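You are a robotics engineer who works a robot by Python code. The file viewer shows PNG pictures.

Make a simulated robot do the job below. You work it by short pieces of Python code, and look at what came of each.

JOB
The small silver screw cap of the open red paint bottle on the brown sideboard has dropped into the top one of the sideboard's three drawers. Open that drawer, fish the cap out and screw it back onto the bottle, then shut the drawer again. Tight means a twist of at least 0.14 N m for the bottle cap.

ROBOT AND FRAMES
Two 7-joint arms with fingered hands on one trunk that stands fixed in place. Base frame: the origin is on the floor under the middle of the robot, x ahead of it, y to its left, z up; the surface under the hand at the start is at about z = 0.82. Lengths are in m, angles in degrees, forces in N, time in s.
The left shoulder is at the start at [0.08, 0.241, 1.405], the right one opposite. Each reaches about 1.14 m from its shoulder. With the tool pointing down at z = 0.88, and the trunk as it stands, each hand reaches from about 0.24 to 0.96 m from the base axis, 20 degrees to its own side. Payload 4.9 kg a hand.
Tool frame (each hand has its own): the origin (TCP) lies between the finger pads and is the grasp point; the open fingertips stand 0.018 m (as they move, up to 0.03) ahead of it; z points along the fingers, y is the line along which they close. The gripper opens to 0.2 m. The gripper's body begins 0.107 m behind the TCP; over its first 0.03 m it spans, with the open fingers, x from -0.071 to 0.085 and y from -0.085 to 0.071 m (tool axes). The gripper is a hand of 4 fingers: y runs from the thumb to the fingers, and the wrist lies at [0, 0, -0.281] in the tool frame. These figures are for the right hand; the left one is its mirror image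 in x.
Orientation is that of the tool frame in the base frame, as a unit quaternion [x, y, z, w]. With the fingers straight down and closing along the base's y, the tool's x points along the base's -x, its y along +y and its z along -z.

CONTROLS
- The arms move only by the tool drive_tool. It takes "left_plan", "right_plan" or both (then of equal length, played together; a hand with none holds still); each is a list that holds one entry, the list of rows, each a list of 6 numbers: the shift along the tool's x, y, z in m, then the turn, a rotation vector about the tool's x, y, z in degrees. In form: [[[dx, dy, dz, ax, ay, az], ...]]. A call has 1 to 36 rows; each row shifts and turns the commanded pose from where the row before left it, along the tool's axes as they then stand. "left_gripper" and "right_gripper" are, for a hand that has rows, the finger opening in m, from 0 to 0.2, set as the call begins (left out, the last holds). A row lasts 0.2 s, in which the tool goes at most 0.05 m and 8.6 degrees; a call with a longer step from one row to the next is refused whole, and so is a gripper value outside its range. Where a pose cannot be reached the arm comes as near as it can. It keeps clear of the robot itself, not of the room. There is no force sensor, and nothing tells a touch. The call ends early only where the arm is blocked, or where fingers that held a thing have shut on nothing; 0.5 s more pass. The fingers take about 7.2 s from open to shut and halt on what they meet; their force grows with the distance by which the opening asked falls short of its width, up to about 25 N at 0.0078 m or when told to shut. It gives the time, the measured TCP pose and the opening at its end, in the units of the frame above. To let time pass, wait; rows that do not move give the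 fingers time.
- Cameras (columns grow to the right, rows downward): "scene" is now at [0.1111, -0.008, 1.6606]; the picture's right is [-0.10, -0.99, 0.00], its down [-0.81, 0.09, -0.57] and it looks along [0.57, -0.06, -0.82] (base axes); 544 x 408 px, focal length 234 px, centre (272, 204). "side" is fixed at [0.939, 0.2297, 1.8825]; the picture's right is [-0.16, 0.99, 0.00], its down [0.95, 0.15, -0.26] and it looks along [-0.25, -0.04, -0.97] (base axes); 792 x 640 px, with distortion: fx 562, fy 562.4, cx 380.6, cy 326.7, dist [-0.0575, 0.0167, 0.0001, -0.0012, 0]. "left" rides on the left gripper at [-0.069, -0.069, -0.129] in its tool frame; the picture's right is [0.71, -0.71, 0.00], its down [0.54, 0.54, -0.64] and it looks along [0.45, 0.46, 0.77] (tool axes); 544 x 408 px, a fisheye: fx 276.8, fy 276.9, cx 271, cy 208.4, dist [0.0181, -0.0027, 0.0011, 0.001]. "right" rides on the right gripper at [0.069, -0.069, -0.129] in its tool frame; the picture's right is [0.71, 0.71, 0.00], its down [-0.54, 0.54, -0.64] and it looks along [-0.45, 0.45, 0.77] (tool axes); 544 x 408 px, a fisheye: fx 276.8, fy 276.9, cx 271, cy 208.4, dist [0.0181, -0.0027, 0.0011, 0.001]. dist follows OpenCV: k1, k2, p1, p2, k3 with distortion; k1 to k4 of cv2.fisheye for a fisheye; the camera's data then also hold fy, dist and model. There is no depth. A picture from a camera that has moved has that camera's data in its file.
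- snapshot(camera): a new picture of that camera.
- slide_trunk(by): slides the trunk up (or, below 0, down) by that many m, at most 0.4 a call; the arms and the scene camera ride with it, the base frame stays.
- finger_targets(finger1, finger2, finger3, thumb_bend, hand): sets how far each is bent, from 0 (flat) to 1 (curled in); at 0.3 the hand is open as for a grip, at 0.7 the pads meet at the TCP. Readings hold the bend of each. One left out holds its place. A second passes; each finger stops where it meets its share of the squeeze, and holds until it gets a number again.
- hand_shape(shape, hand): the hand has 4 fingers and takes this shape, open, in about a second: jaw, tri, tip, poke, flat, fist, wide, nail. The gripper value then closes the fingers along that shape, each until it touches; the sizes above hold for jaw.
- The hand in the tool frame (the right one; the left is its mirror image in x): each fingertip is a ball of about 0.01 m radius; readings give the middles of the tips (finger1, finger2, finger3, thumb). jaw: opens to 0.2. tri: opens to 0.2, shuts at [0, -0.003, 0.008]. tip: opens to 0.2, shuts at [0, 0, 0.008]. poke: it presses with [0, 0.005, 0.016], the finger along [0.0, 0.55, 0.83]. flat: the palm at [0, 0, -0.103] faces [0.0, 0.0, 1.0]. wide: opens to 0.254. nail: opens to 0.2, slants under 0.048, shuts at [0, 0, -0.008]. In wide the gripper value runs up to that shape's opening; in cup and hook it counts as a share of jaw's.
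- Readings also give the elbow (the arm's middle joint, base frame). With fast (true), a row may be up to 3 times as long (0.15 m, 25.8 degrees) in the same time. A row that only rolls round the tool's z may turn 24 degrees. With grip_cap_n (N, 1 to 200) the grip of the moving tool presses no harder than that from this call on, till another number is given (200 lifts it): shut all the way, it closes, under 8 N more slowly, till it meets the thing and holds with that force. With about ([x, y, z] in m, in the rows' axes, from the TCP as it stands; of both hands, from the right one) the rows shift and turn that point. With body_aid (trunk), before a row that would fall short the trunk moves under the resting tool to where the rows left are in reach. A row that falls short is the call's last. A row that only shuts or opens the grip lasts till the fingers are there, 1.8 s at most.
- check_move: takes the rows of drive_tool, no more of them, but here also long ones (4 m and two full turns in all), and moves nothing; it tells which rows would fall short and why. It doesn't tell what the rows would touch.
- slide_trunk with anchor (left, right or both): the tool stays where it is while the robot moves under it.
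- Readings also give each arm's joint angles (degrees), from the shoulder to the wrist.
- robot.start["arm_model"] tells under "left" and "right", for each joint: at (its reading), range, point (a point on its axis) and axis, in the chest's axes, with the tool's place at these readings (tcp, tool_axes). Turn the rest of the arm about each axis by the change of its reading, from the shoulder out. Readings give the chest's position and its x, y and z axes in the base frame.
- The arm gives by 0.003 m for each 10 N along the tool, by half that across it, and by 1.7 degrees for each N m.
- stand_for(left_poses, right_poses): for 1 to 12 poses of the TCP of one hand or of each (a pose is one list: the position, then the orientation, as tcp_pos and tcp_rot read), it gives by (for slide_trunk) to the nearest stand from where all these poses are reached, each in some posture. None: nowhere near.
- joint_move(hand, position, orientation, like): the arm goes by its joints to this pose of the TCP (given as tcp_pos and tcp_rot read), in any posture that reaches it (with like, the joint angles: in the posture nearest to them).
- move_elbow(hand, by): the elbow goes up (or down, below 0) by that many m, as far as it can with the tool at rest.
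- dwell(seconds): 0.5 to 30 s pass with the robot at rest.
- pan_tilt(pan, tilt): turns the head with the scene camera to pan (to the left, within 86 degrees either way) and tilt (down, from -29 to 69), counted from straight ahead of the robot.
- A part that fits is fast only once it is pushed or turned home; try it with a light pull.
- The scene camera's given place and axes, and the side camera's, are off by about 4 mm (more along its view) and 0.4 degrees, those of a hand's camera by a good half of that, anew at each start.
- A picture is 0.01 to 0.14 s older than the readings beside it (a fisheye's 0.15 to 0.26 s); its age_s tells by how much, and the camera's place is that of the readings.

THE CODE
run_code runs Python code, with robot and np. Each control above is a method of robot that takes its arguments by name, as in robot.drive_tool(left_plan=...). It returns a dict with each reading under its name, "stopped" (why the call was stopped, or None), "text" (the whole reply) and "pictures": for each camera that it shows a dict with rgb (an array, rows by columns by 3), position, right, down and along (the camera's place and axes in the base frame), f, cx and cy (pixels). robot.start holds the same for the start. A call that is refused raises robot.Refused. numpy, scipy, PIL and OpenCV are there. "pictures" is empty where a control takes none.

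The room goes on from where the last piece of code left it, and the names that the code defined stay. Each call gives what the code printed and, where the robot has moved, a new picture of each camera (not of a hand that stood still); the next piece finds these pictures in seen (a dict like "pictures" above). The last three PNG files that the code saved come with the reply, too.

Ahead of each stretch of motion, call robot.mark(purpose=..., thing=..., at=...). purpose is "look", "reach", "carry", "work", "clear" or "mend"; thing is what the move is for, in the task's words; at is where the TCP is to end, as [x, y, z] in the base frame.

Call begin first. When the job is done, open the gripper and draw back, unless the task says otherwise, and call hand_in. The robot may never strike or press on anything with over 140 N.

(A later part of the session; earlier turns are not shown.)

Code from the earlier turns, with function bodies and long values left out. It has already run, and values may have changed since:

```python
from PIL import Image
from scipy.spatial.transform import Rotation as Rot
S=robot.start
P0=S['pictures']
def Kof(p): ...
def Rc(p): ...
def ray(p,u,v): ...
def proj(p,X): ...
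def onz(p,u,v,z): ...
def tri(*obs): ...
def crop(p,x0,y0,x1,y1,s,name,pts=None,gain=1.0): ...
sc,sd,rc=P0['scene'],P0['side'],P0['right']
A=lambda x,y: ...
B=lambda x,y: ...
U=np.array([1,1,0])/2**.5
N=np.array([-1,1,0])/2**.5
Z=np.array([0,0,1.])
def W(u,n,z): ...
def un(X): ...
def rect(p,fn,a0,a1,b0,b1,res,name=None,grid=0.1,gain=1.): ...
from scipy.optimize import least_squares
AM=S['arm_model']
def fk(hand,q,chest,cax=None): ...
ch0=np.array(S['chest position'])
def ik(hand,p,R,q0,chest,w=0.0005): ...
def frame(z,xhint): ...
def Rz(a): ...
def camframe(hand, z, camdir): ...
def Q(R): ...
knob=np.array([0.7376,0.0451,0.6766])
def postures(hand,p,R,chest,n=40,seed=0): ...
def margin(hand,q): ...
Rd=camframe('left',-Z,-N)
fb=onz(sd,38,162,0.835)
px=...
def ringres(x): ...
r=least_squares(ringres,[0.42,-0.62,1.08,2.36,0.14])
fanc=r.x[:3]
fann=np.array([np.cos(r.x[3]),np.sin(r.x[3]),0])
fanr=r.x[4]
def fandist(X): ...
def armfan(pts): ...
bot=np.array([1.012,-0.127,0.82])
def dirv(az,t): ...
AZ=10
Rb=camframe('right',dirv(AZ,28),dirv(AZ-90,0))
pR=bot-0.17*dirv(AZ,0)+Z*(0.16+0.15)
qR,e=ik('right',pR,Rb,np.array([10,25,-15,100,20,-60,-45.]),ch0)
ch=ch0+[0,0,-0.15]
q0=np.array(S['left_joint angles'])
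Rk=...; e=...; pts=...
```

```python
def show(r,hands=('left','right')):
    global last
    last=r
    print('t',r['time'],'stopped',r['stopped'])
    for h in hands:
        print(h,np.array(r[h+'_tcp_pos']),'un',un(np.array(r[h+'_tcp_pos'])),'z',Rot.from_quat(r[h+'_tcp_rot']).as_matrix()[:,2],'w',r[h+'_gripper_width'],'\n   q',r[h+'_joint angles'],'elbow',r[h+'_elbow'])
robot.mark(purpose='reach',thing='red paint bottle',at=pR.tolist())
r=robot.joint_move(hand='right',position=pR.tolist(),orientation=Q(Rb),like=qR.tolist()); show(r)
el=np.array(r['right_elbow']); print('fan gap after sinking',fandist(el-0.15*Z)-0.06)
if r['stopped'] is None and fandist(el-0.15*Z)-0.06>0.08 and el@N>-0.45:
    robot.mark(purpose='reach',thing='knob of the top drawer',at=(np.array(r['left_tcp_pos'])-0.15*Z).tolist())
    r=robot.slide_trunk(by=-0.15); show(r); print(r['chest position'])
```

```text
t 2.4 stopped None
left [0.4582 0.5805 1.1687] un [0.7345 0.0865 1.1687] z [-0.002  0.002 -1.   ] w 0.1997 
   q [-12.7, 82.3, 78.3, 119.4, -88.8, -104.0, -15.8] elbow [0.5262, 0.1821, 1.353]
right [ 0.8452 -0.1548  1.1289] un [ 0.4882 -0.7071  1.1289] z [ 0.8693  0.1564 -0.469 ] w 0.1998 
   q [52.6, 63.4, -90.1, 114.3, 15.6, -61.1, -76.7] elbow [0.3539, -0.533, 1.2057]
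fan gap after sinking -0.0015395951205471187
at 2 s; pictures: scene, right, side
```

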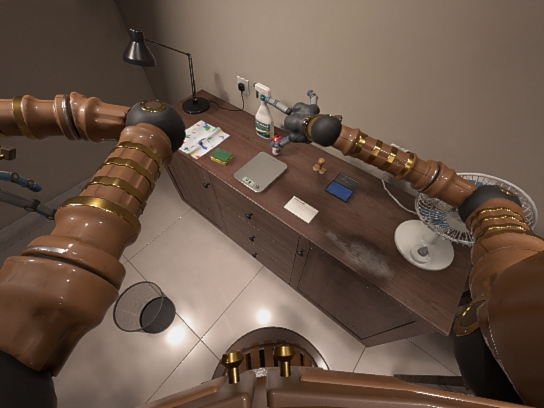

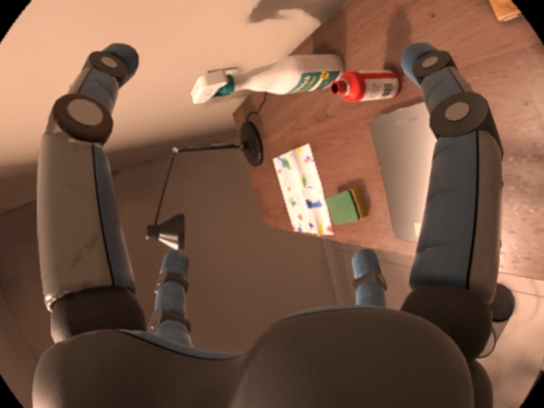

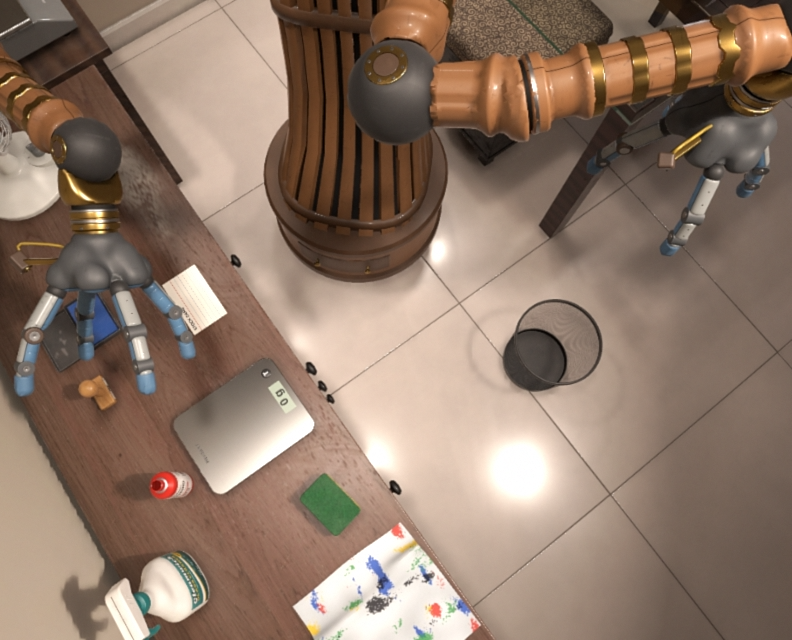

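```python
P1=dict(seen)
a=np.hstack([P0['scene']['rgb'][150:290,380:544],P1['scene']['rgb'][150:290,380:544]])
Image.fromarray(a).resize((a.shape[1]*4,a.shape[0]*4),Image.BICUBIC).save('a.png')
ch=np.array(last['chest position'])
p,R,pts=fk('right',last['right_joint angles'],ch,last['chest axes']); print(p,pts[3])
ax=pts[5]-pts[1]; ax/=np.linalg.norm(ax)
for a in range(0,80,8):
    pp=pts.copy(); pp[3]=pts[1]+Rot.from_rotvec(ax*np.radians(a)).apply(pts[3]-pts[1]); print(a,pp[3],round(armfan(pp),3))
crop(P1['right'],315,50,425,130,10,'b.png')
crop(P1['side'],0,200,220,410,5,'c.png')
```

```text
[ 0.8402 -0.1556  1.1323] [ 0.3554 -0.5328  1.2048]
0 [ 0.3554 -0.5328  1.2048] -0.002
8 [ 0.3426 -0.5131  1.1639] 0.02
16 [ 0.3303 -0.4876  1.1262] 0.047
24 [ 0.3186 -0.4569  1.0924] 0.073
32 [ 0.3078 -0.4216  1.0632] 0.097
40 [ 0.2982 -0.3823  1.039 ] 0.124
48 [ 0.2898 -0.3398  1.0205] 0.152
56 [ 0.2828 -0.2949  1.0079] 0.18
64 [ 0.2774 -0.2485  1.0016] 0.206
72 [ 0.2738 -0.2015  1.0015] 0.229
at 2 s; pictures: a.png, b.png, c.png
```

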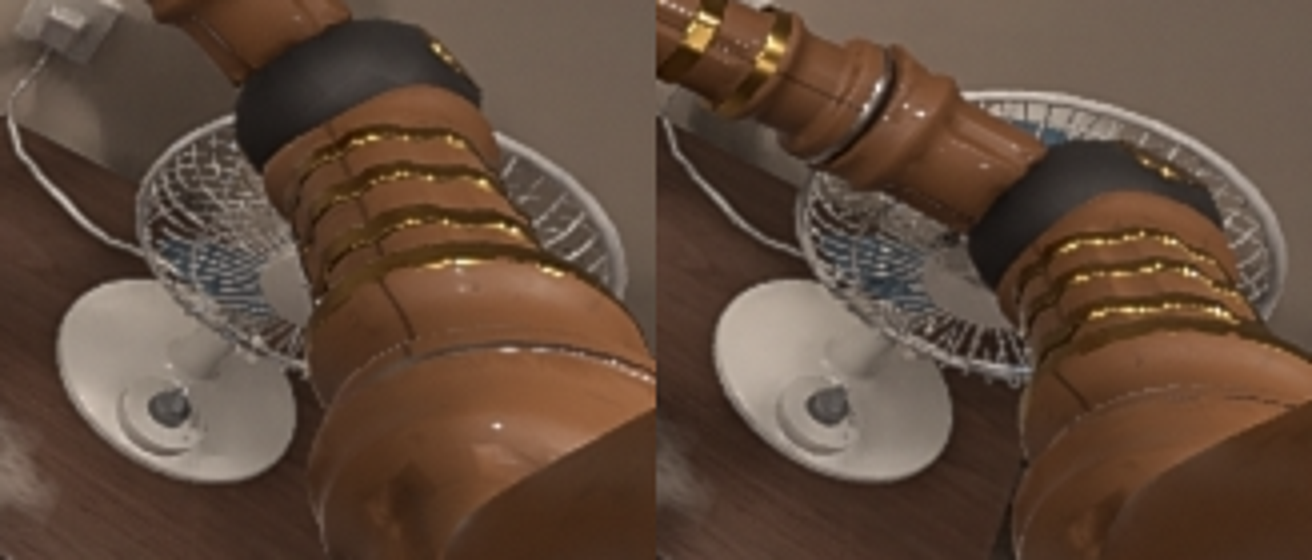

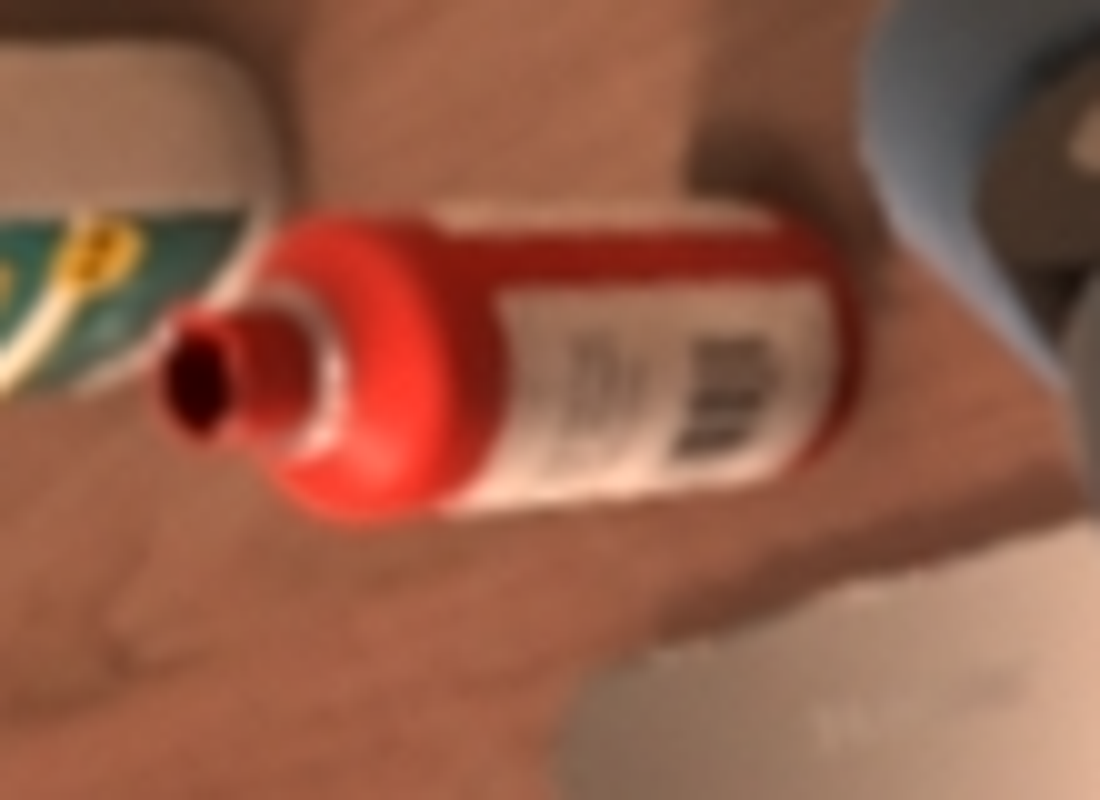

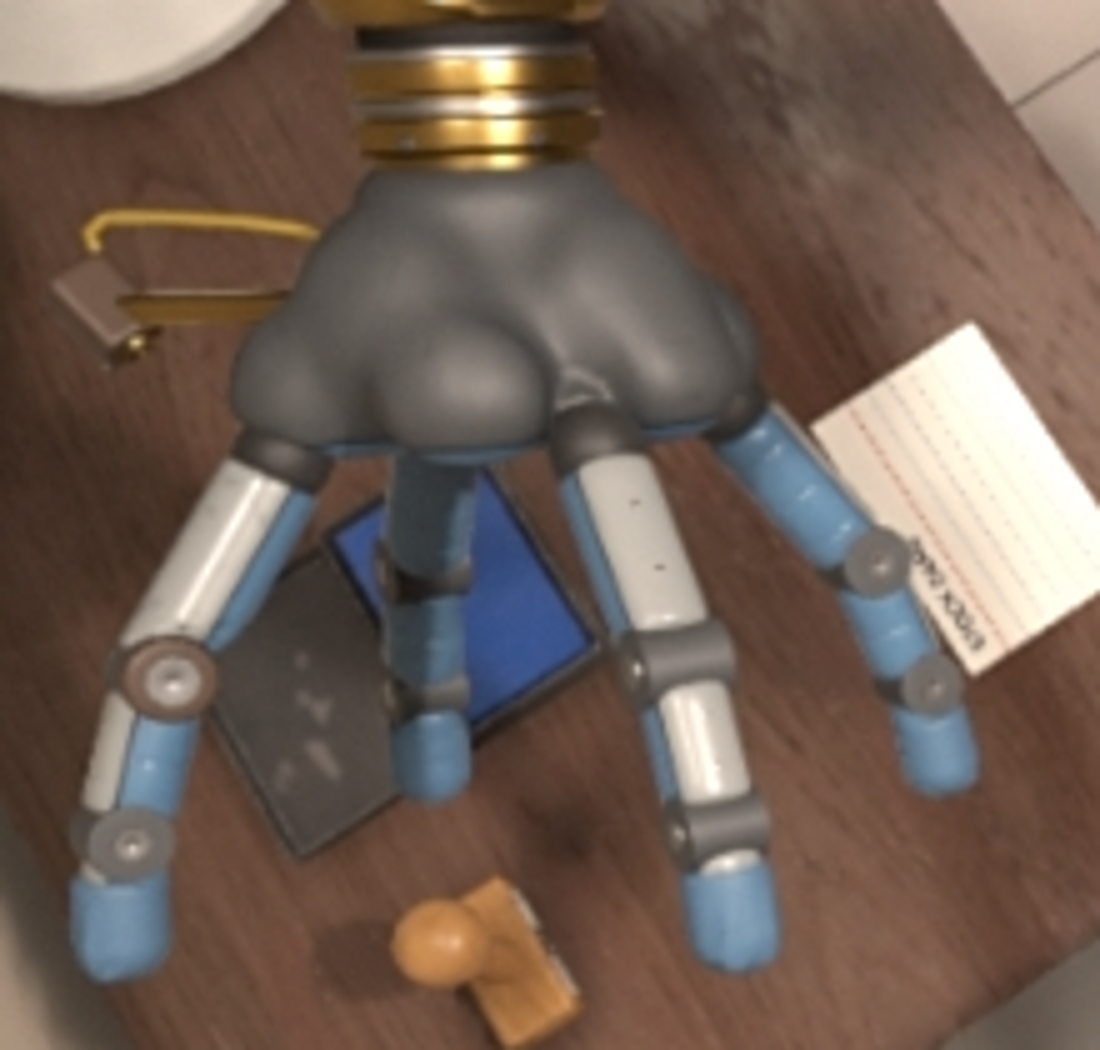

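```python
robot.mark(purpose='reach',thing='red paint bottle',at=pR.tolist())
r=robot.move_elbow(hand='right',by=-0.19); show(r,('right',))
el=np.array(r['right_elbow']); print('fan gap after sinking',fandist(el-0.15*Z)-0.06, el@N)
if fandist(el-0.15*Z)-0.06>0.08 and el@N>-0.44 and el[2]-0.13>0.87:
    robot.mark(purpose='reach',thing='knob of the top drawer',at=(np.array(r['left_tcp_pos'])-0.13*Z).tolist())
    r=robot.slide_trunk(by=-0.13); show(r); print(r['chest position'])
```

```text
t 4.8 stopped None
right [ 0.8462 -0.155   1.1289] un [ 0.4888 -0.708   1.1289] z [ 0.8666  0.1613 -0.4722] w 0.1998 
   q [30.0, 26.2, -42.4, 114.3, 9.5, -71.1, -123.0] elbow [0.2907, -0.328, 1.0196]
fan gap after sinking 0.20753551013176663 -0.43748696552011695
t 7.0 stopped None
left [0.4579 0.5815 1.0396] un [0.735  0.0874 1.0396] z [-0.002  0.    -1.   ] w 0.1998 
   q [-12.6, 82.3, 78.2, 119.3, -88.8, -104.1, -15.8] elbow [0.5193, 0.1831, 1.2221]
right [ 0.8451 -0.1554  0.9996] un [ 0.4877 -0.7075  0.9996] z [ 0.8686  0.1587 -0.4694] w 0.1998 
   q [29.9, 26.2, -42.3, 114.3, 9.3, -71.0, -122.8] elbow [0.288, -0.3286, 0.886]
[0.0043, 0.0003, 1.2746]
at 7 s; pictures: scene, right, left, side
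```

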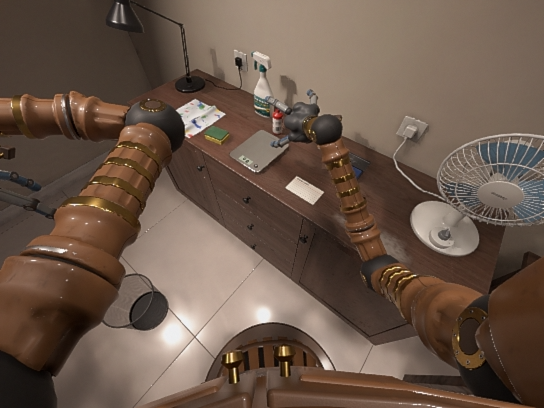

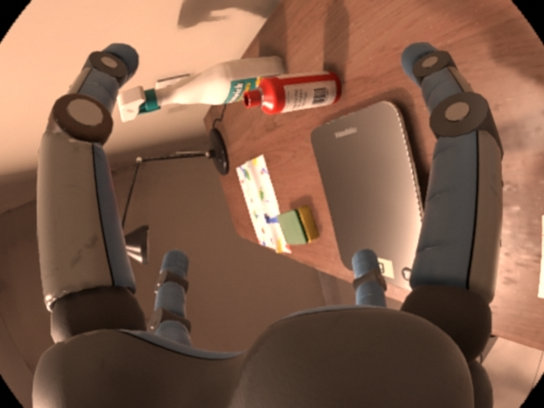

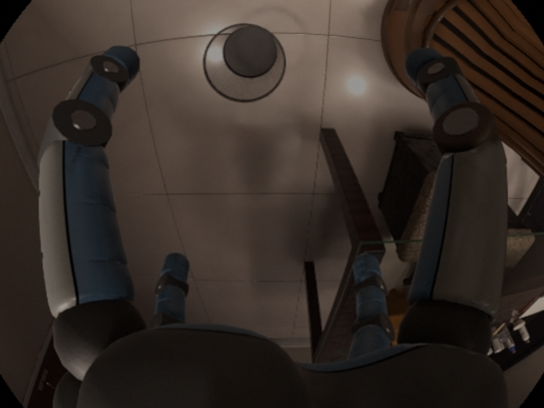

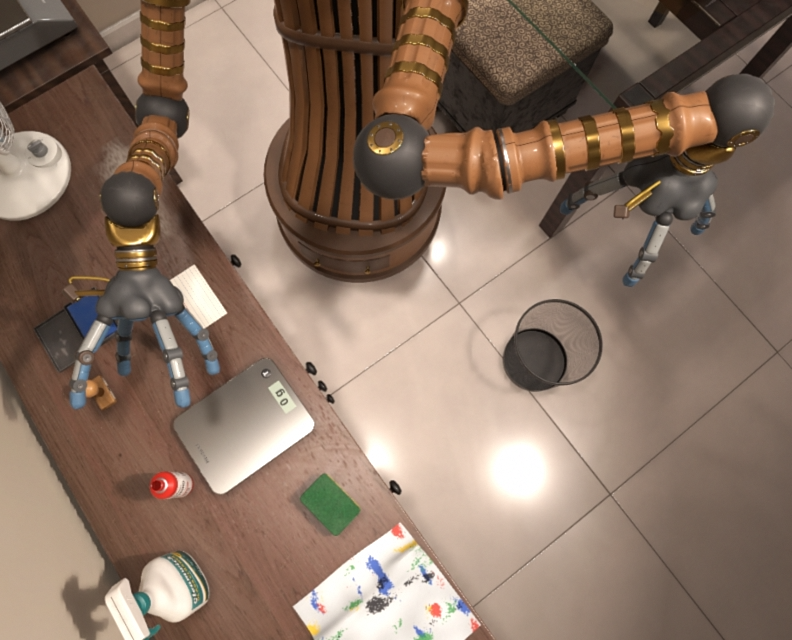

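```python
P2=dict(seen)
a=np.hstack([P0['side']['rgb'][90:190,0:90],P2['side']['rgb'][90:190,0:90]])
Image.fromarray(a).resize((a.shape[1]*6,a.shape[0]*6),Image.BICUBIC).save('a.png')
from scipy.spatial.transform import Slerp
def pose(h,r=None):
    r=r or last; return np.array(r[h+'_tcp_pos']),Rot.from_quat(r[h+'_tcp_rot']).as_matrix()
def torows(poses):
    rows=[]
    for (p0,R0),(p1,R1) in zip(poses[:-1],poses[1:]):
        rows.append(np.r_[R0.T@(p1-p0),Rot.from_matrix(R0.T@R1).as_rotvec(degrees=True)].tolist())
    return rows
def ease(n,k=2):
    v=np.minimum(np.minimum(np.arange(1,n+1),np.arange(n,0,-1)),k+1).astype(float); return np.r_[0,np.cumsum(v)/v.sum()].clip(0,1)
def bez(P,s):
    P=[np.array(p,float) for p in P]
    while len(P)>1: P=[a*(1-s)+b*s for a,b in zip(P[:-1],P[1:])]
    return P[0]
def path(a,b,n,via=(),k=2,rs=(0,1)):
    sl=Slerp([0,1],Rot.from_matrix([a[1],b[1]]))
    return [(bez([a[0],*via,b[0]],s),sl(np.clip((s-rs[0])/(rs[1]-rs[0]),0,1)).as_matrix()) for s in ease(n,k)]
def mx(rows):
    r=np.array(rows); return len(r),np.linalg.norm(r[:,:3],axis=1).max().round(4),np.linalg.norm(r[:,3:],axis=1).max().round(2)
crop(P2['scene'],230,185,270,225,20,'b.png',pts=proj(P2['scene'],[knob,knob-0.024*N]),gain=1.6)
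crop(P2['right'],232,55,352,135,10,'c.png')
for cd in (Z,U,-U):
    Rk=camframe('left',-N,cd)
    rows=torows(path(pose('left'),(knob+0.10*N,Rk),20))
    print(cd,mx(rows),robot.check_move(left_plan=[rows])['text'])
```

```text
[0. 0. 1.] (20, np.float64(0.0348), np.float64(5.0)) every row is in reach
left fingertips at the last pose, as now bent (base frame): [[0.728, 0.163, 0.755], [0.728, 0.163, 0.6], [0.618, 0.053, 0.6], [0.618, 0.054, 0.755]]
[0.7071 0.7071 0.    ] (20, np.float64(0.0348), np.float64(6.67)) left hand would fall short: row 18 (row 18: joint 3, 6 at its end (1 is at the shoulder); short by 0.034 m and 7.0 degrees; another posture of the arm reaches the last pose; with body_aid the robot looks for a place from which the rows are in reach)
left fingertips at the last pose, as now bent (base frame): [[0.728, 0.163, 0.6], [0.618, 0.053, 0.6], [0.617, 0.053, 0.755], [0.727, 0.163, 0.755]]
[-0.7071 -0.7071 -0.    ] (20, np.float64(0.0348), np.float64(6.67)) every row is in reach
left fingertips at the last pose, as now bent (base frame): [[0.617, 0.053, 0.755], [0.727, 0.163, 0.755], [0.728, 0.163, 0.599], [0.617, 0.053, 0.599]]
at 7 s; pictures: scene, side, a.png, b.png, c.png
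```

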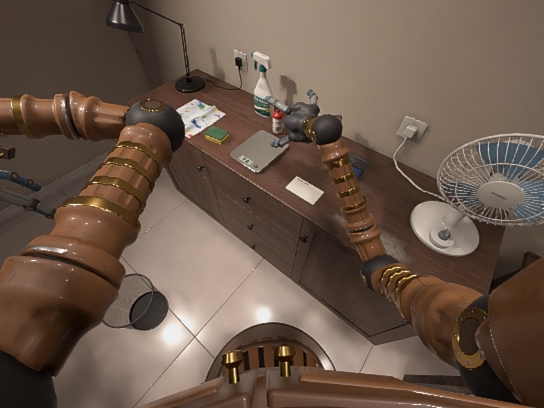

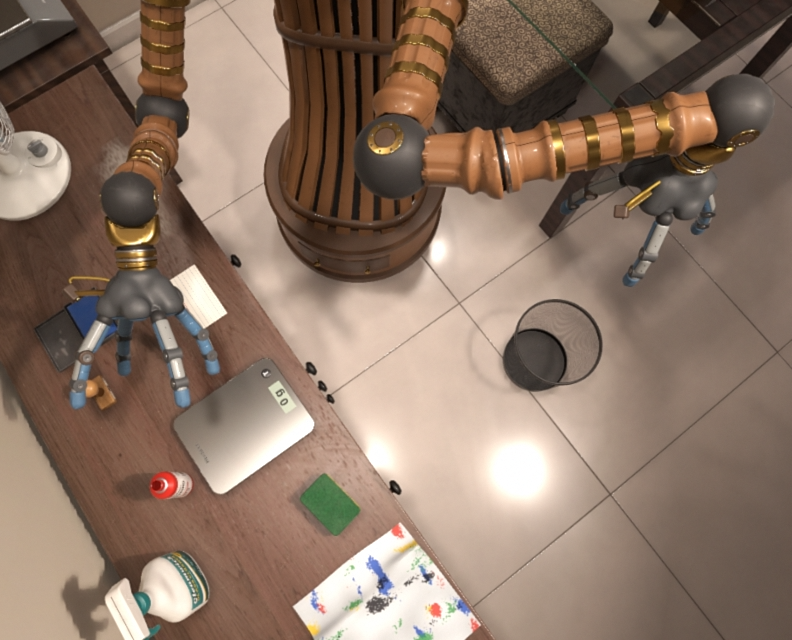

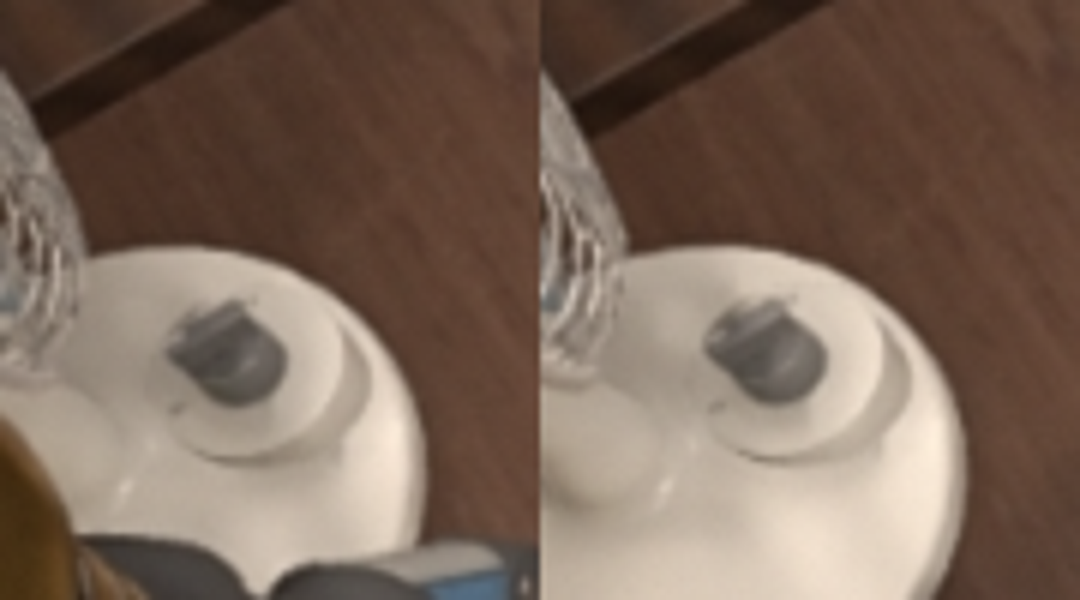

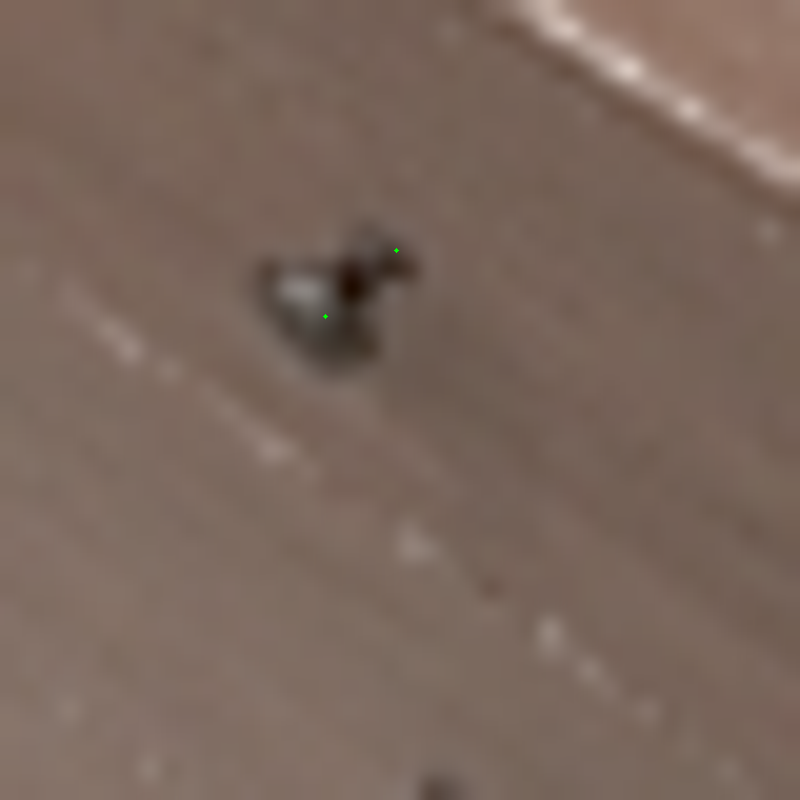

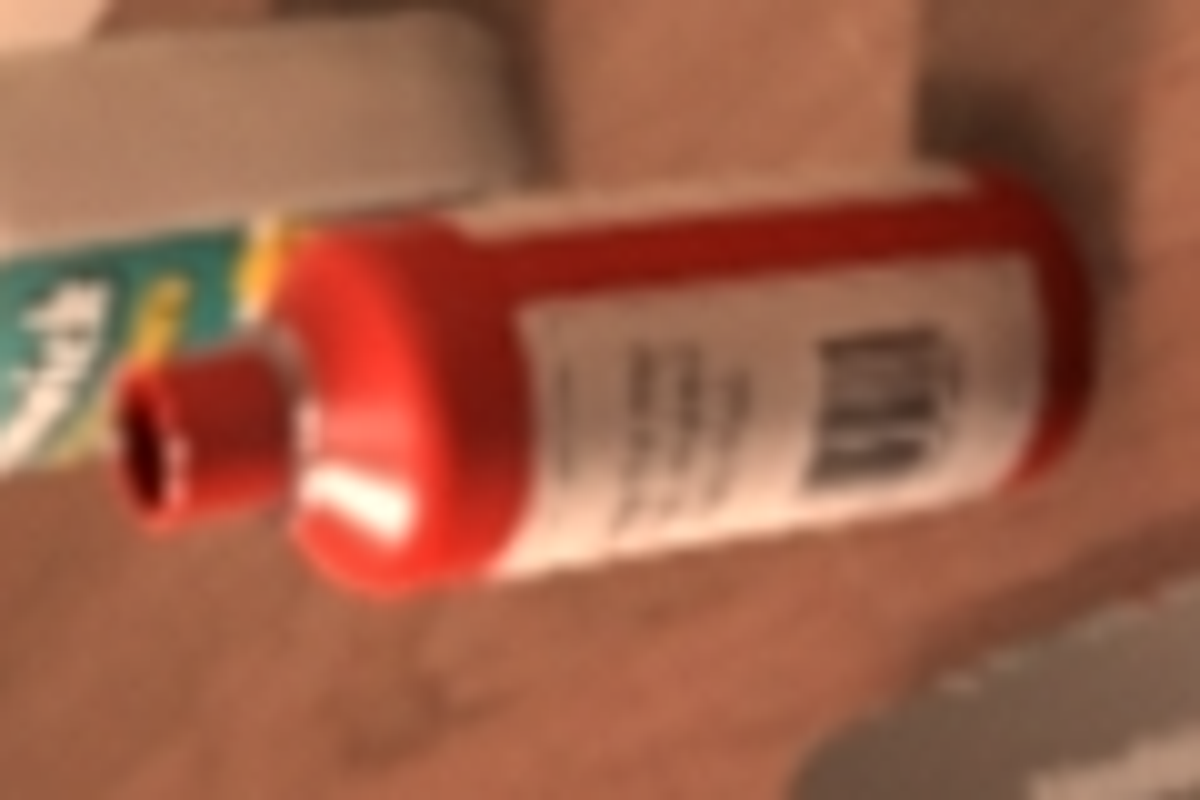

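```python
Rk=camframe('left',-N,Z); Rd=camframe('left',-Z,-N)
seq=[pose('left'),(knob+0.10*N,Rk),(knob,Rk),(knob+0.33*N,Rk),(knob+0.38*N,Rk),(W(0.55,-0.12,0.86),Rd),(W(0.55,-0.35,0.86),Rd),(W(0.55,-0.35,0.58),Rd),(W(0.55,-0.35,0.95),Rd),(W(0.46,-0.63,0.99),Rd)]
print(robot.check_move(left_plan=[torows(seq)])['text'])
ch=np.array(last['chest position']); q0=np.array(last['left_joint angles'])
for cd in (Z,-U,U):
  for seedq in ([-40,-8,45,82,105,-50,30.],[-65,20,100,82,70,-85,30.]):
    Rk=camframe('left',-N,cd)
    qL,e=ik('left',knob+0.12*N,Rk,np.array(seedq),ch); print(cd,qL,e)
    if cd is Z:
      for s in np.linspace(0,1,7):
        p,R,pts=fk('left',q0+(qL-q0)*s,ch); print('  ',p,R[:,2],pts[3],pts[5])
```

```text
left hand would fall short: row 5, 6, 7, 8, 9 (row 5: joint 1, 6 at its end (1 is at the shoulder); short by 0.07 m and 35.0 degrees; another posture of the arm reaches the last pose; with body_aid the robot looks for a place from which the rows are in reach)
left fingertips at the last pose, as now bent (base frame): [[0.88, -0.122, 0.983], [0.77, -0.012, 0.983], [0.66, -0.122, 0.982], [0.77, -0.232, 0.983]]
[0. 0. 1.] [-39.7201  -7.9979  44.3041  79.9742 108.2016 -52.5925  25.0985] 8.732498529030509e-08
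   [0.4513 0.5808 1.0419] [ 0.0029 -0.0006 -1.    ] [0.5197 0.1842 1.2232] [0.4505 0.581  1.3226]
   [0.6249 0.6183 1.0163] [ 0.3172  0.2877 -0.9037] [0.4876 0.1565 1.1133] [0.5359 0.5376 1.27  ]
   [0.7887 0.5358 0.9838] [ 0.661   0.2078 -0.7211] [0.429  0.143  1.0135] [0.6032 0.4776 1.1862]
   [0.8699 0.3711 0.9218] [ 0.8298 -0.1435 -0.5395] [0.3499 0.1481 0.9303] [0.637  0.4114 1.0732]
   [0.8456 0.2091 0.843 ] [ 0.785  -0.5152 -0.3442] [0.258  0.1741 0.8692] [0.6253 0.3538 0.9397]
   [0.756  0.1208 0.7639] [ 0.6876 -0.7142 -0.1316] [0.162  0.2206 0.8342] [0.5631 0.3213 0.8008]
   [0.6527 0.13   0.6766] [ 0.7071 -0.7071 -0.    ] [0.0704 0.2849 0.8278] [0.4543 0.3285 0.6766]
[0. 0. 1.] [-72.718   23.5919 118.8863  79.9723  69.6796 -85.5959  24.4501] 2.519076302659852e-07
   [0.4513 0.5808 1.0419] [ 0.0029 -0.0006 -1.    ] [0.5197 0.1842 1.2232] [0.4505 0.581  1.3226]
   [0.6052 0.5174 0.9399] [ 0.2233 -0.0109 -0.9747] [0.4878 0.1152 1.1439] [0.5425 0.5205 1.2135]
   [0.7101 0.3939 0.8424] [ 0.419  -0.1815 -0.8897] [0.4338 0.0623 1.0687] [0.5925 0.4449 1.0922]
   [0.7489 0.2561 0.7628] [ 0.5368 -0.4188 -0.7325] [0.3647 0.0323 1.0004] [0.5982 0.3737 0.9684]
   [0.7339 0.1499 0.709 ] [ 0.5949 -0.6209 -0.5105] [0.2896 0.0288 0.9411] [0.567  0.3243 0.8523]
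   [0.6932 0.1049 0.6813] [ 0.6417 -0.7236 -0.2543] [0.2181 0.0521 0.8927] [0.5131 0.308  0.7526]
   [0.6527 0.13   0.6766] [ 0.7071 -0.7071 -0.    ] [0.1595 0.0989 0.8569] [0.4543 0.3285 0.6766]
[-0.7071 -0.7071 -0.    ] [-36.1019  -7.5607  41.5441  79.996  107.2458 -53.2553 -64.6251] 9.702887137033618e-07
[-0.7071 -0.7071 -0.    ] [-77.97    20.0635 118.6401  79.9938  74.3901 -81.4675 -64.1969] 7.321555365140787e-07
[0.7071 0.7071 0.    ] [-45.3419  -8.8607  48.3452  79.9585 109.9807 -51.3791 114.545 ] 8.206339687975711e-07
[0.7071 0.7071 0.    ] [-62.41    31.8018 121.8315  79.9573  58.1797 -94.7711 109.9515] 5.655481784352605e-07
at 7 s; pictures: scene, side
```

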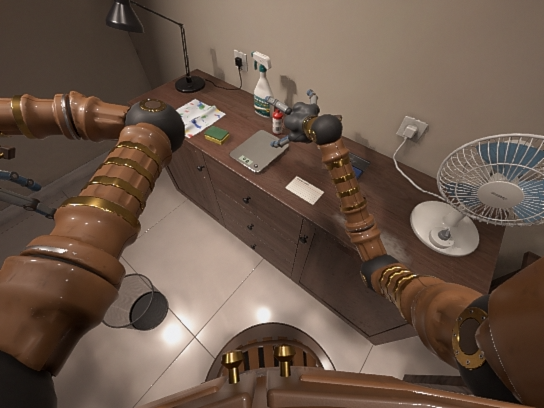

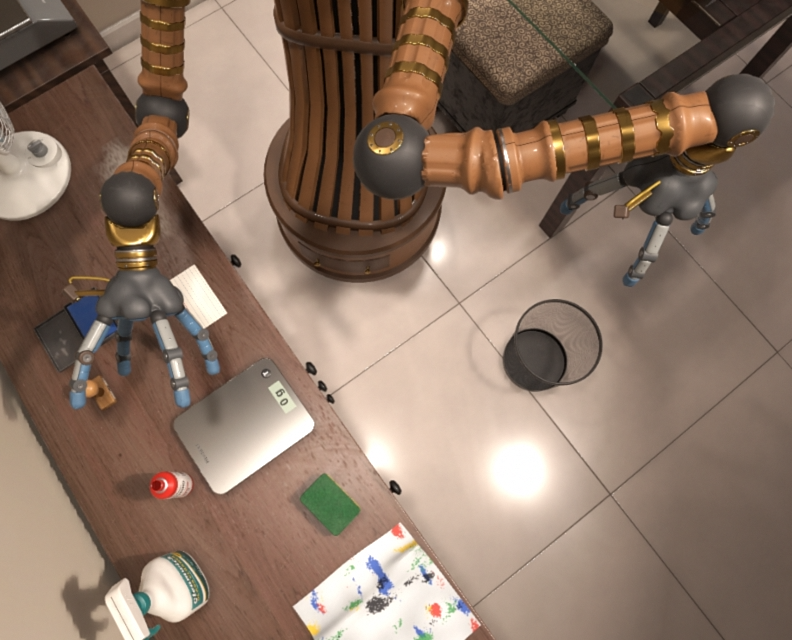

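```python
Rk=camframe('left',-N,Z)
cmd={'left':pose('left'),'right':pose('right')}
def go(left=None,right=None,**kw):
    a={}
    for h,ps in (('left',left),('right',right)):
        if ps is not None: a[h+'_plan']=[torows(ps)]; print(h,mx(a[h+'_plan'][0]))
    r=robot.drive_tool(**a,**kw); hs=[h for h,ps in (('left',left),('right',right)) if ps is not None]
    show(r,hs)
    for h,ps in (('left',left),('right',right)):
        if ps is not None:
            cmd[h]=ps[-1]; p,R=pose(h); print(h,'err',p-ps[-1][0],Rot.from_matrix(R@ps[-1][1].T).as_rotvec(degrees=True),'tips',r[h+'_fingertips'])
    return r
tgt=knob+0.065*N
robot.mark(purpose='reach',thing='knob of the top drawer',at=(knob-0.003*N).tolist())
r=go(left=path(cmd['left'],(tgt,Rk),22,via=[knob+0.25*N+0.02*Z],rs=(0,0.9)),left_gripper=0.06)
```

```text
left (22, np.float64(0.048), np.float64(5.0))
t 12.3 stopped None
left [0.6921 0.0894 0.6777] un [ 0.5526 -0.4262  0.6777] z [ 0.7099 -0.7043  0.0002] w 0.0594 
   q [-33.5, 58.7, 142.4, 77.0, 9.5, -109.1, -10.4] elbow [0.397, 0.0615, 1.014]
left err [ 0.0005 -0.0017  0.0011] [ 0.156  -0.1682  0.2292] tips [[-0.0389, 0.0001, 0.0081], [0.0006, 0.0393, 0.009], [0.0393, -0.0003, 0.0078], [0.0001, -0.0396, 0.0079]]
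at 12 s; pictures: scene, left, side
```

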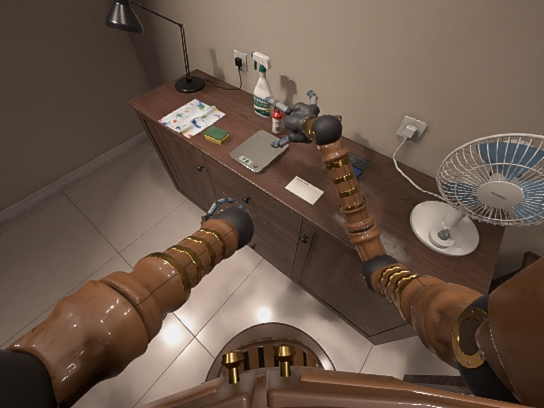

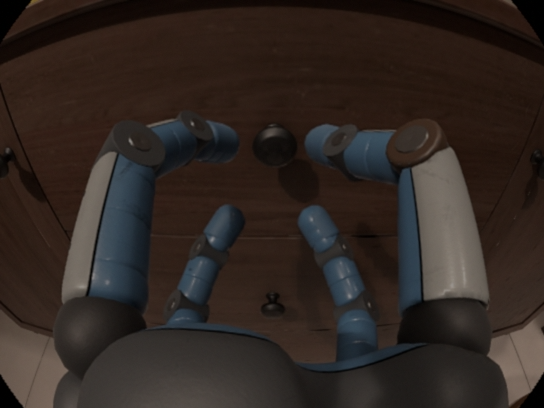

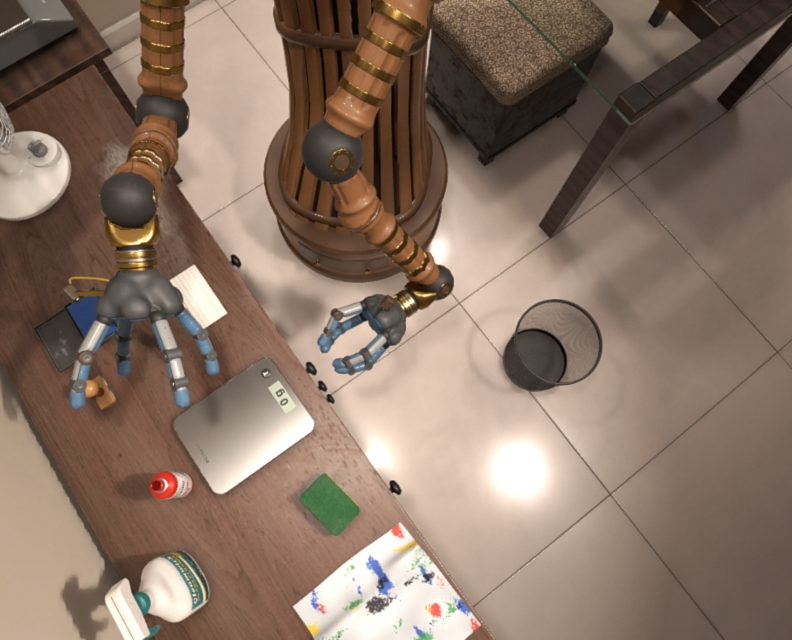

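```python
P3=dict(seen); r3=last
def tips(h,r=None):
    r=r or last; p,R=pose(h,r); return np.array(r[h+'_fingertips'])@R.T+p
def circ(c,nrm,r,n=24):
    F=frame(nrm,[0.3,0.1,0.9] if abs(nrm[2])<0.9 else [1,0,0]); a=np.linspace(0,2*np.pi,n,endpoint=False)
    return c+r*(np.outer(np.cos(a),F[:,0])+np.outer(np.sin(a),F[:,1]))
X=np.vstack([tips('left'),[knob,knob-0.024*N],circ(knob,N,0.017)])
crop(P3['left'],190,100,360,250,6,'a.png',pts=proj(P3['left'],X),gain=1.8)
crop(P3['side'],295,290,415,410,8,'b.png',pts=proj(P3['side'],X))
```

```text
at 12 s; pictures: a.png, b.png
```

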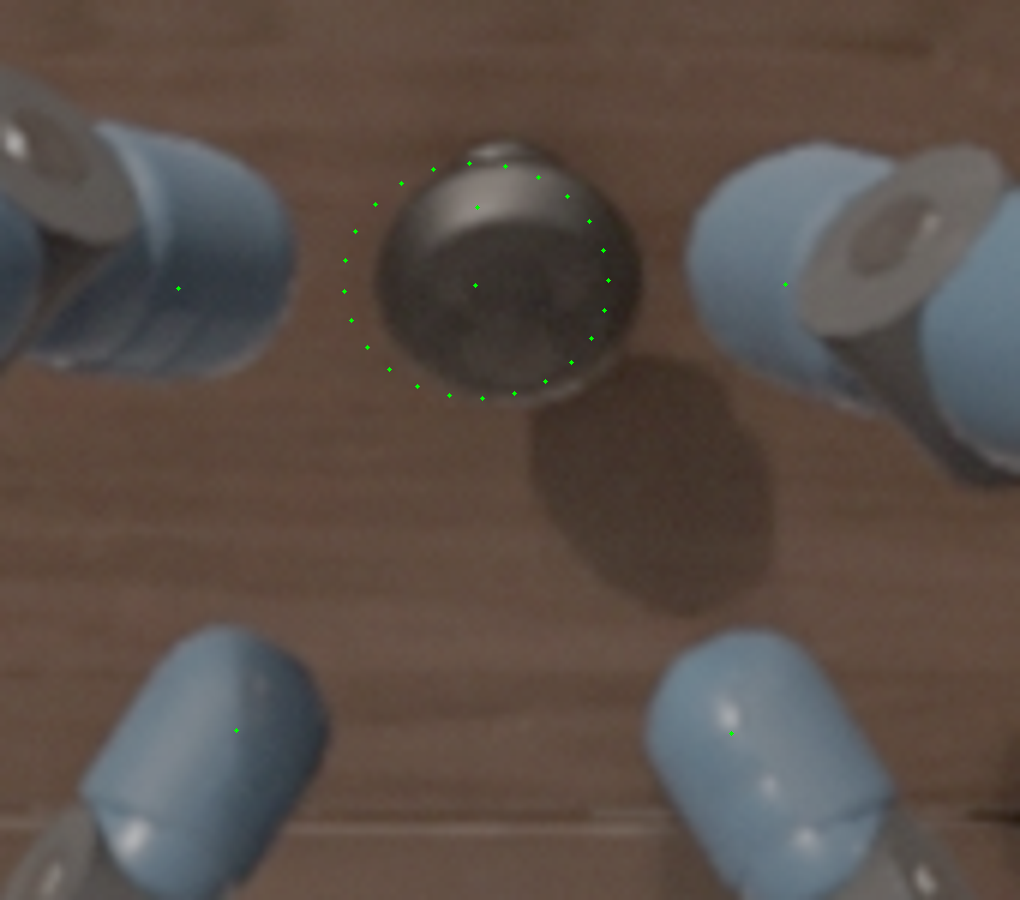

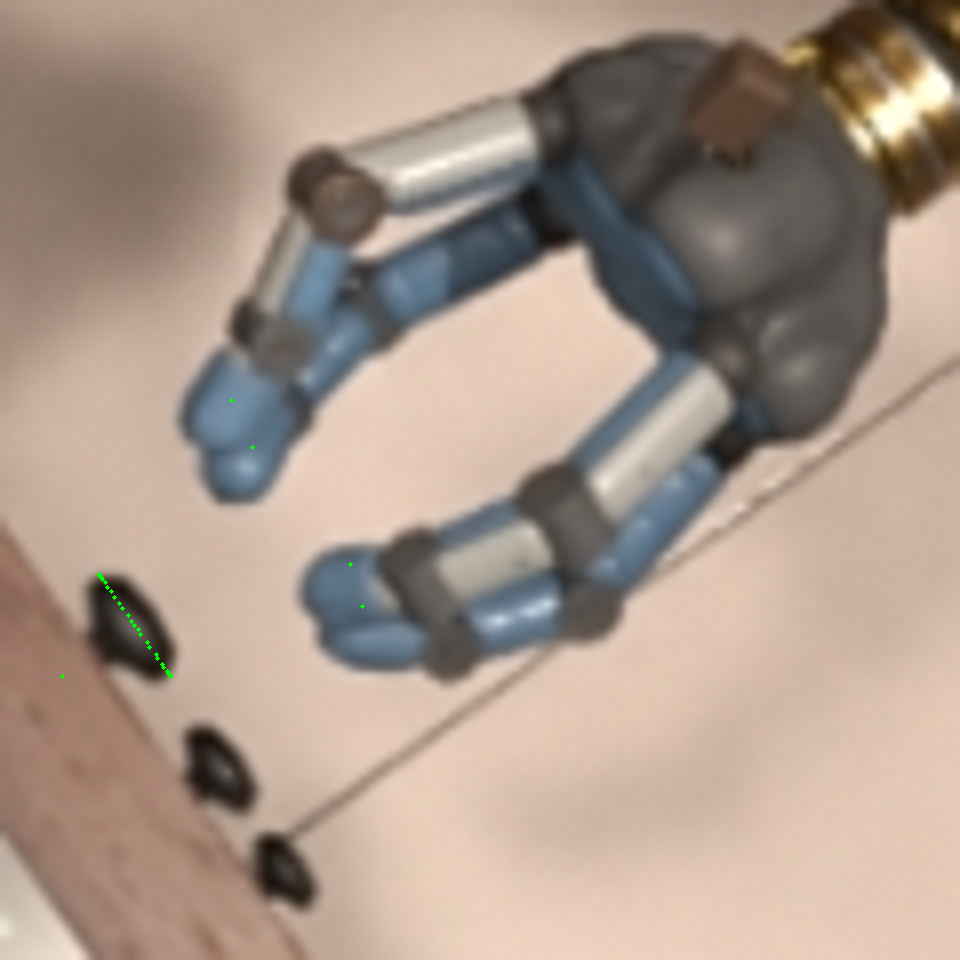

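```python
kg=W(0.550,-0.4865,0.6775)
r=go(left=path(cmd['left'],(kg,Rk),6),left_gripper=0.048)
r=go(left=[cmd['left']]*3,left_gripper=0.0,grip_cap_n=20)
```

```text
left (6, np.float64(0.0155), np.float64(0.0))
t 14.0 stopped None
left [0.7341 0.0415 0.6789] un [ 0.5484 -0.4897  0.6789] z [ 0.7068 -0.7074  0.0026] w 0.0474 
   q [-42.5, 54.2, 133.3, 71.5, 23.8, -99.0, -1.4] elbow [0.3581, 0.0267, 0.991]
left err [ 0.0012 -0.0034  0.0014] [-0.0061 -0.2018 -0.0237] tips [[-0.0334, 0.0005, 0.0076], [-0.0001, 0.0343, 0.0075], [0.0324, 0.0003, 0.0083], [0.0004, -0.033, 0.0082]]
left (2, np.float64(0.0), np.float64(0.0))
t 15.7 stopped None
left [0.7358 0.0398 0.6792] un [ 0.5484 -0.4921  0.6792] z [ 0.7068 -0.7074  0.0026] w 0.0249 
   q [-42.6, 54.4, 133.3, 71.3, 23.8, -98.6, -1.6] elbow [0.356, 0.028, 0.9939]
left err [ 0.0029 -0.0051  0.0017] [-0.0061 -0.2018 -0.0237] tips [[-0.0193, -0.0002, 0.0062], [0.0, 0.0204, 0.0065], [0.0188, -0.0005, 0.0059], [0.0004, -0.0182, 0.006]]
at 16 s; pictures: scene, left, side
```

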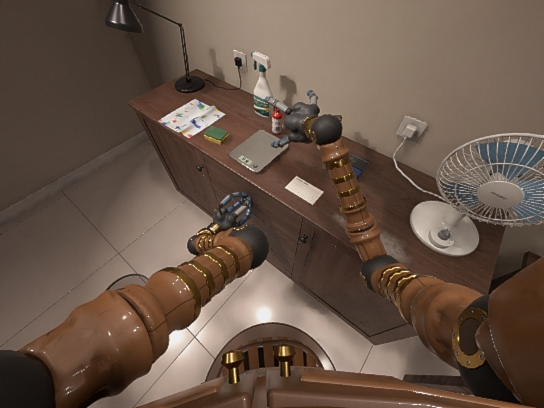

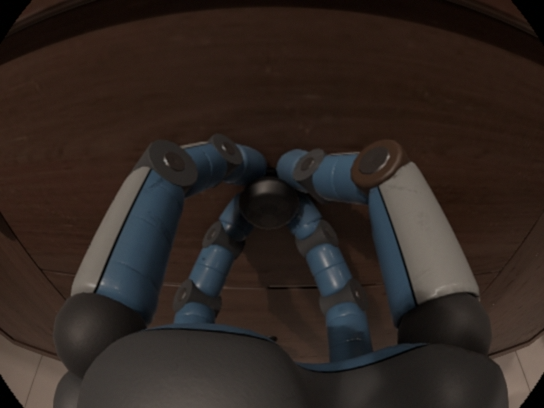

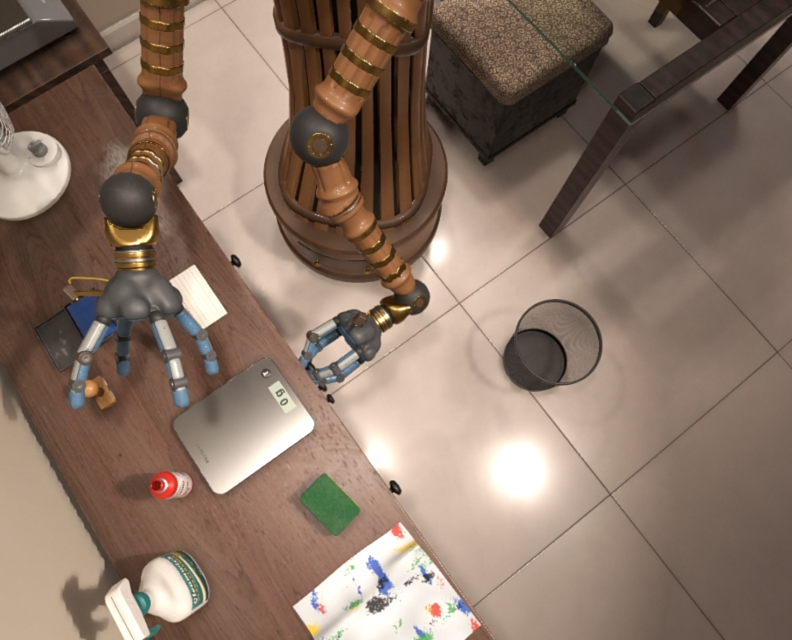

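```python
pk,Rm=pose('left'); pk_closed=pk.copy(); P4=dict(seen)
ps=path((pk,Rm),(pk+0.25*N,Rm),18,k=4)
print(robot.check_move(left_plan=[torows(ps)])['text'])
robot.mark(purpose='work',thing='top drawer',at=ps[-1][0].tolist())
r=go(left=ps)
```

```text
every row is in reach
left fingertips at the last pose, as now bent (base frame): [[0.57, 0.225, 0.691], [0.572, 0.225, 0.663], [0.551, 0.206, 0.664], [0.551, 0.207, 0.69]]
left (18, np.float64(0.0179), np.float64(0.0))
t 19.5 stopped None
left [0.5623 0.2132 0.6789] un [ 0.5484 -0.2469  0.6789] z [ 0.7089 -0.7053  0.0002] w 0.0246 
   q [-70.4, 25.5, 134.8, 87.3, 65.8, -104.5, 23.7] elbow [0.1621, 0.091, 0.8591]
left err [ 0.0033 -0.0034 -0.0003] [ 0.2191 -0.0237  0.1723] tips [[-0.0194, 0.0003, 0.0063], [0.0, 0.0204, 0.0065], [0.0188, -0.0005, 0.0059], [0.0004, -0.0182, 0.006]]
at 20 s; pictures: scene, left, side
```

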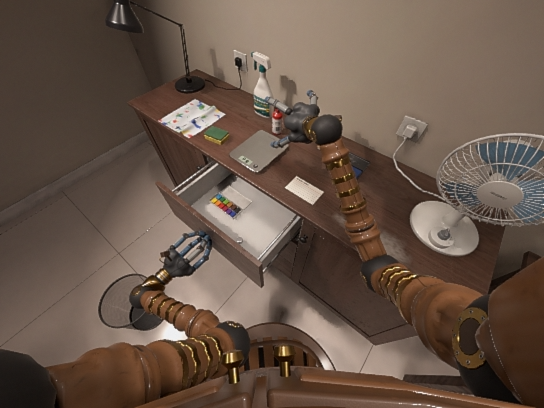

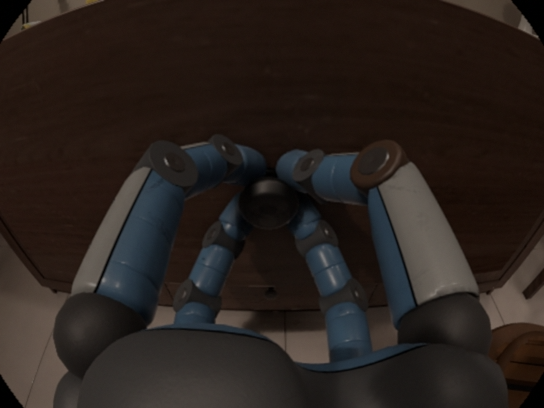

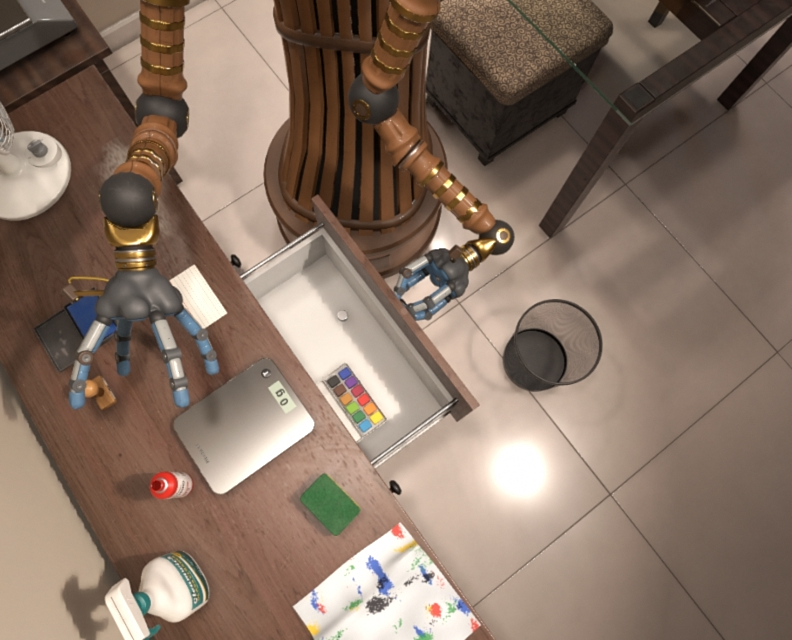

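```python
P5=dict(seen); r5=last
crop(P5['side'],327,300,357,330,24,'a.png')
crop(P5['scene'],225,225,255,255,24,'b.png')
c,e=tri((P5['side'],342,315),(P5['scene'],239.5,240)); print(c,un(c),e)
for nm,a,b in (('front top corner R',(312,200),(261,266)),('front top corner L',(472,409),(160,182))):
    X,e=tri((P5['side'],*a),(P5['scene'],*b)); print(nm,un(X),e)
rect(P5['side'],lambda a,b:W(a,b,c[2]),0.95,0.15,-0.6,-0.15,0.0008,'c.png',grid=0.05);
```

```text
[0.586  0.0831 0.593 ] [ 0.4731 -0.3556  0.593 ] [0.0026, 0.0026]
front top corner R [ 0.2725 -0.2792  0.7763] [0.0033, 0.0033]
front top corner L [ 0.8301 -0.2834  0.788 ] [0.0008, 0.0008]
at 20 s; pictures: a.png, b.png, c.png
```

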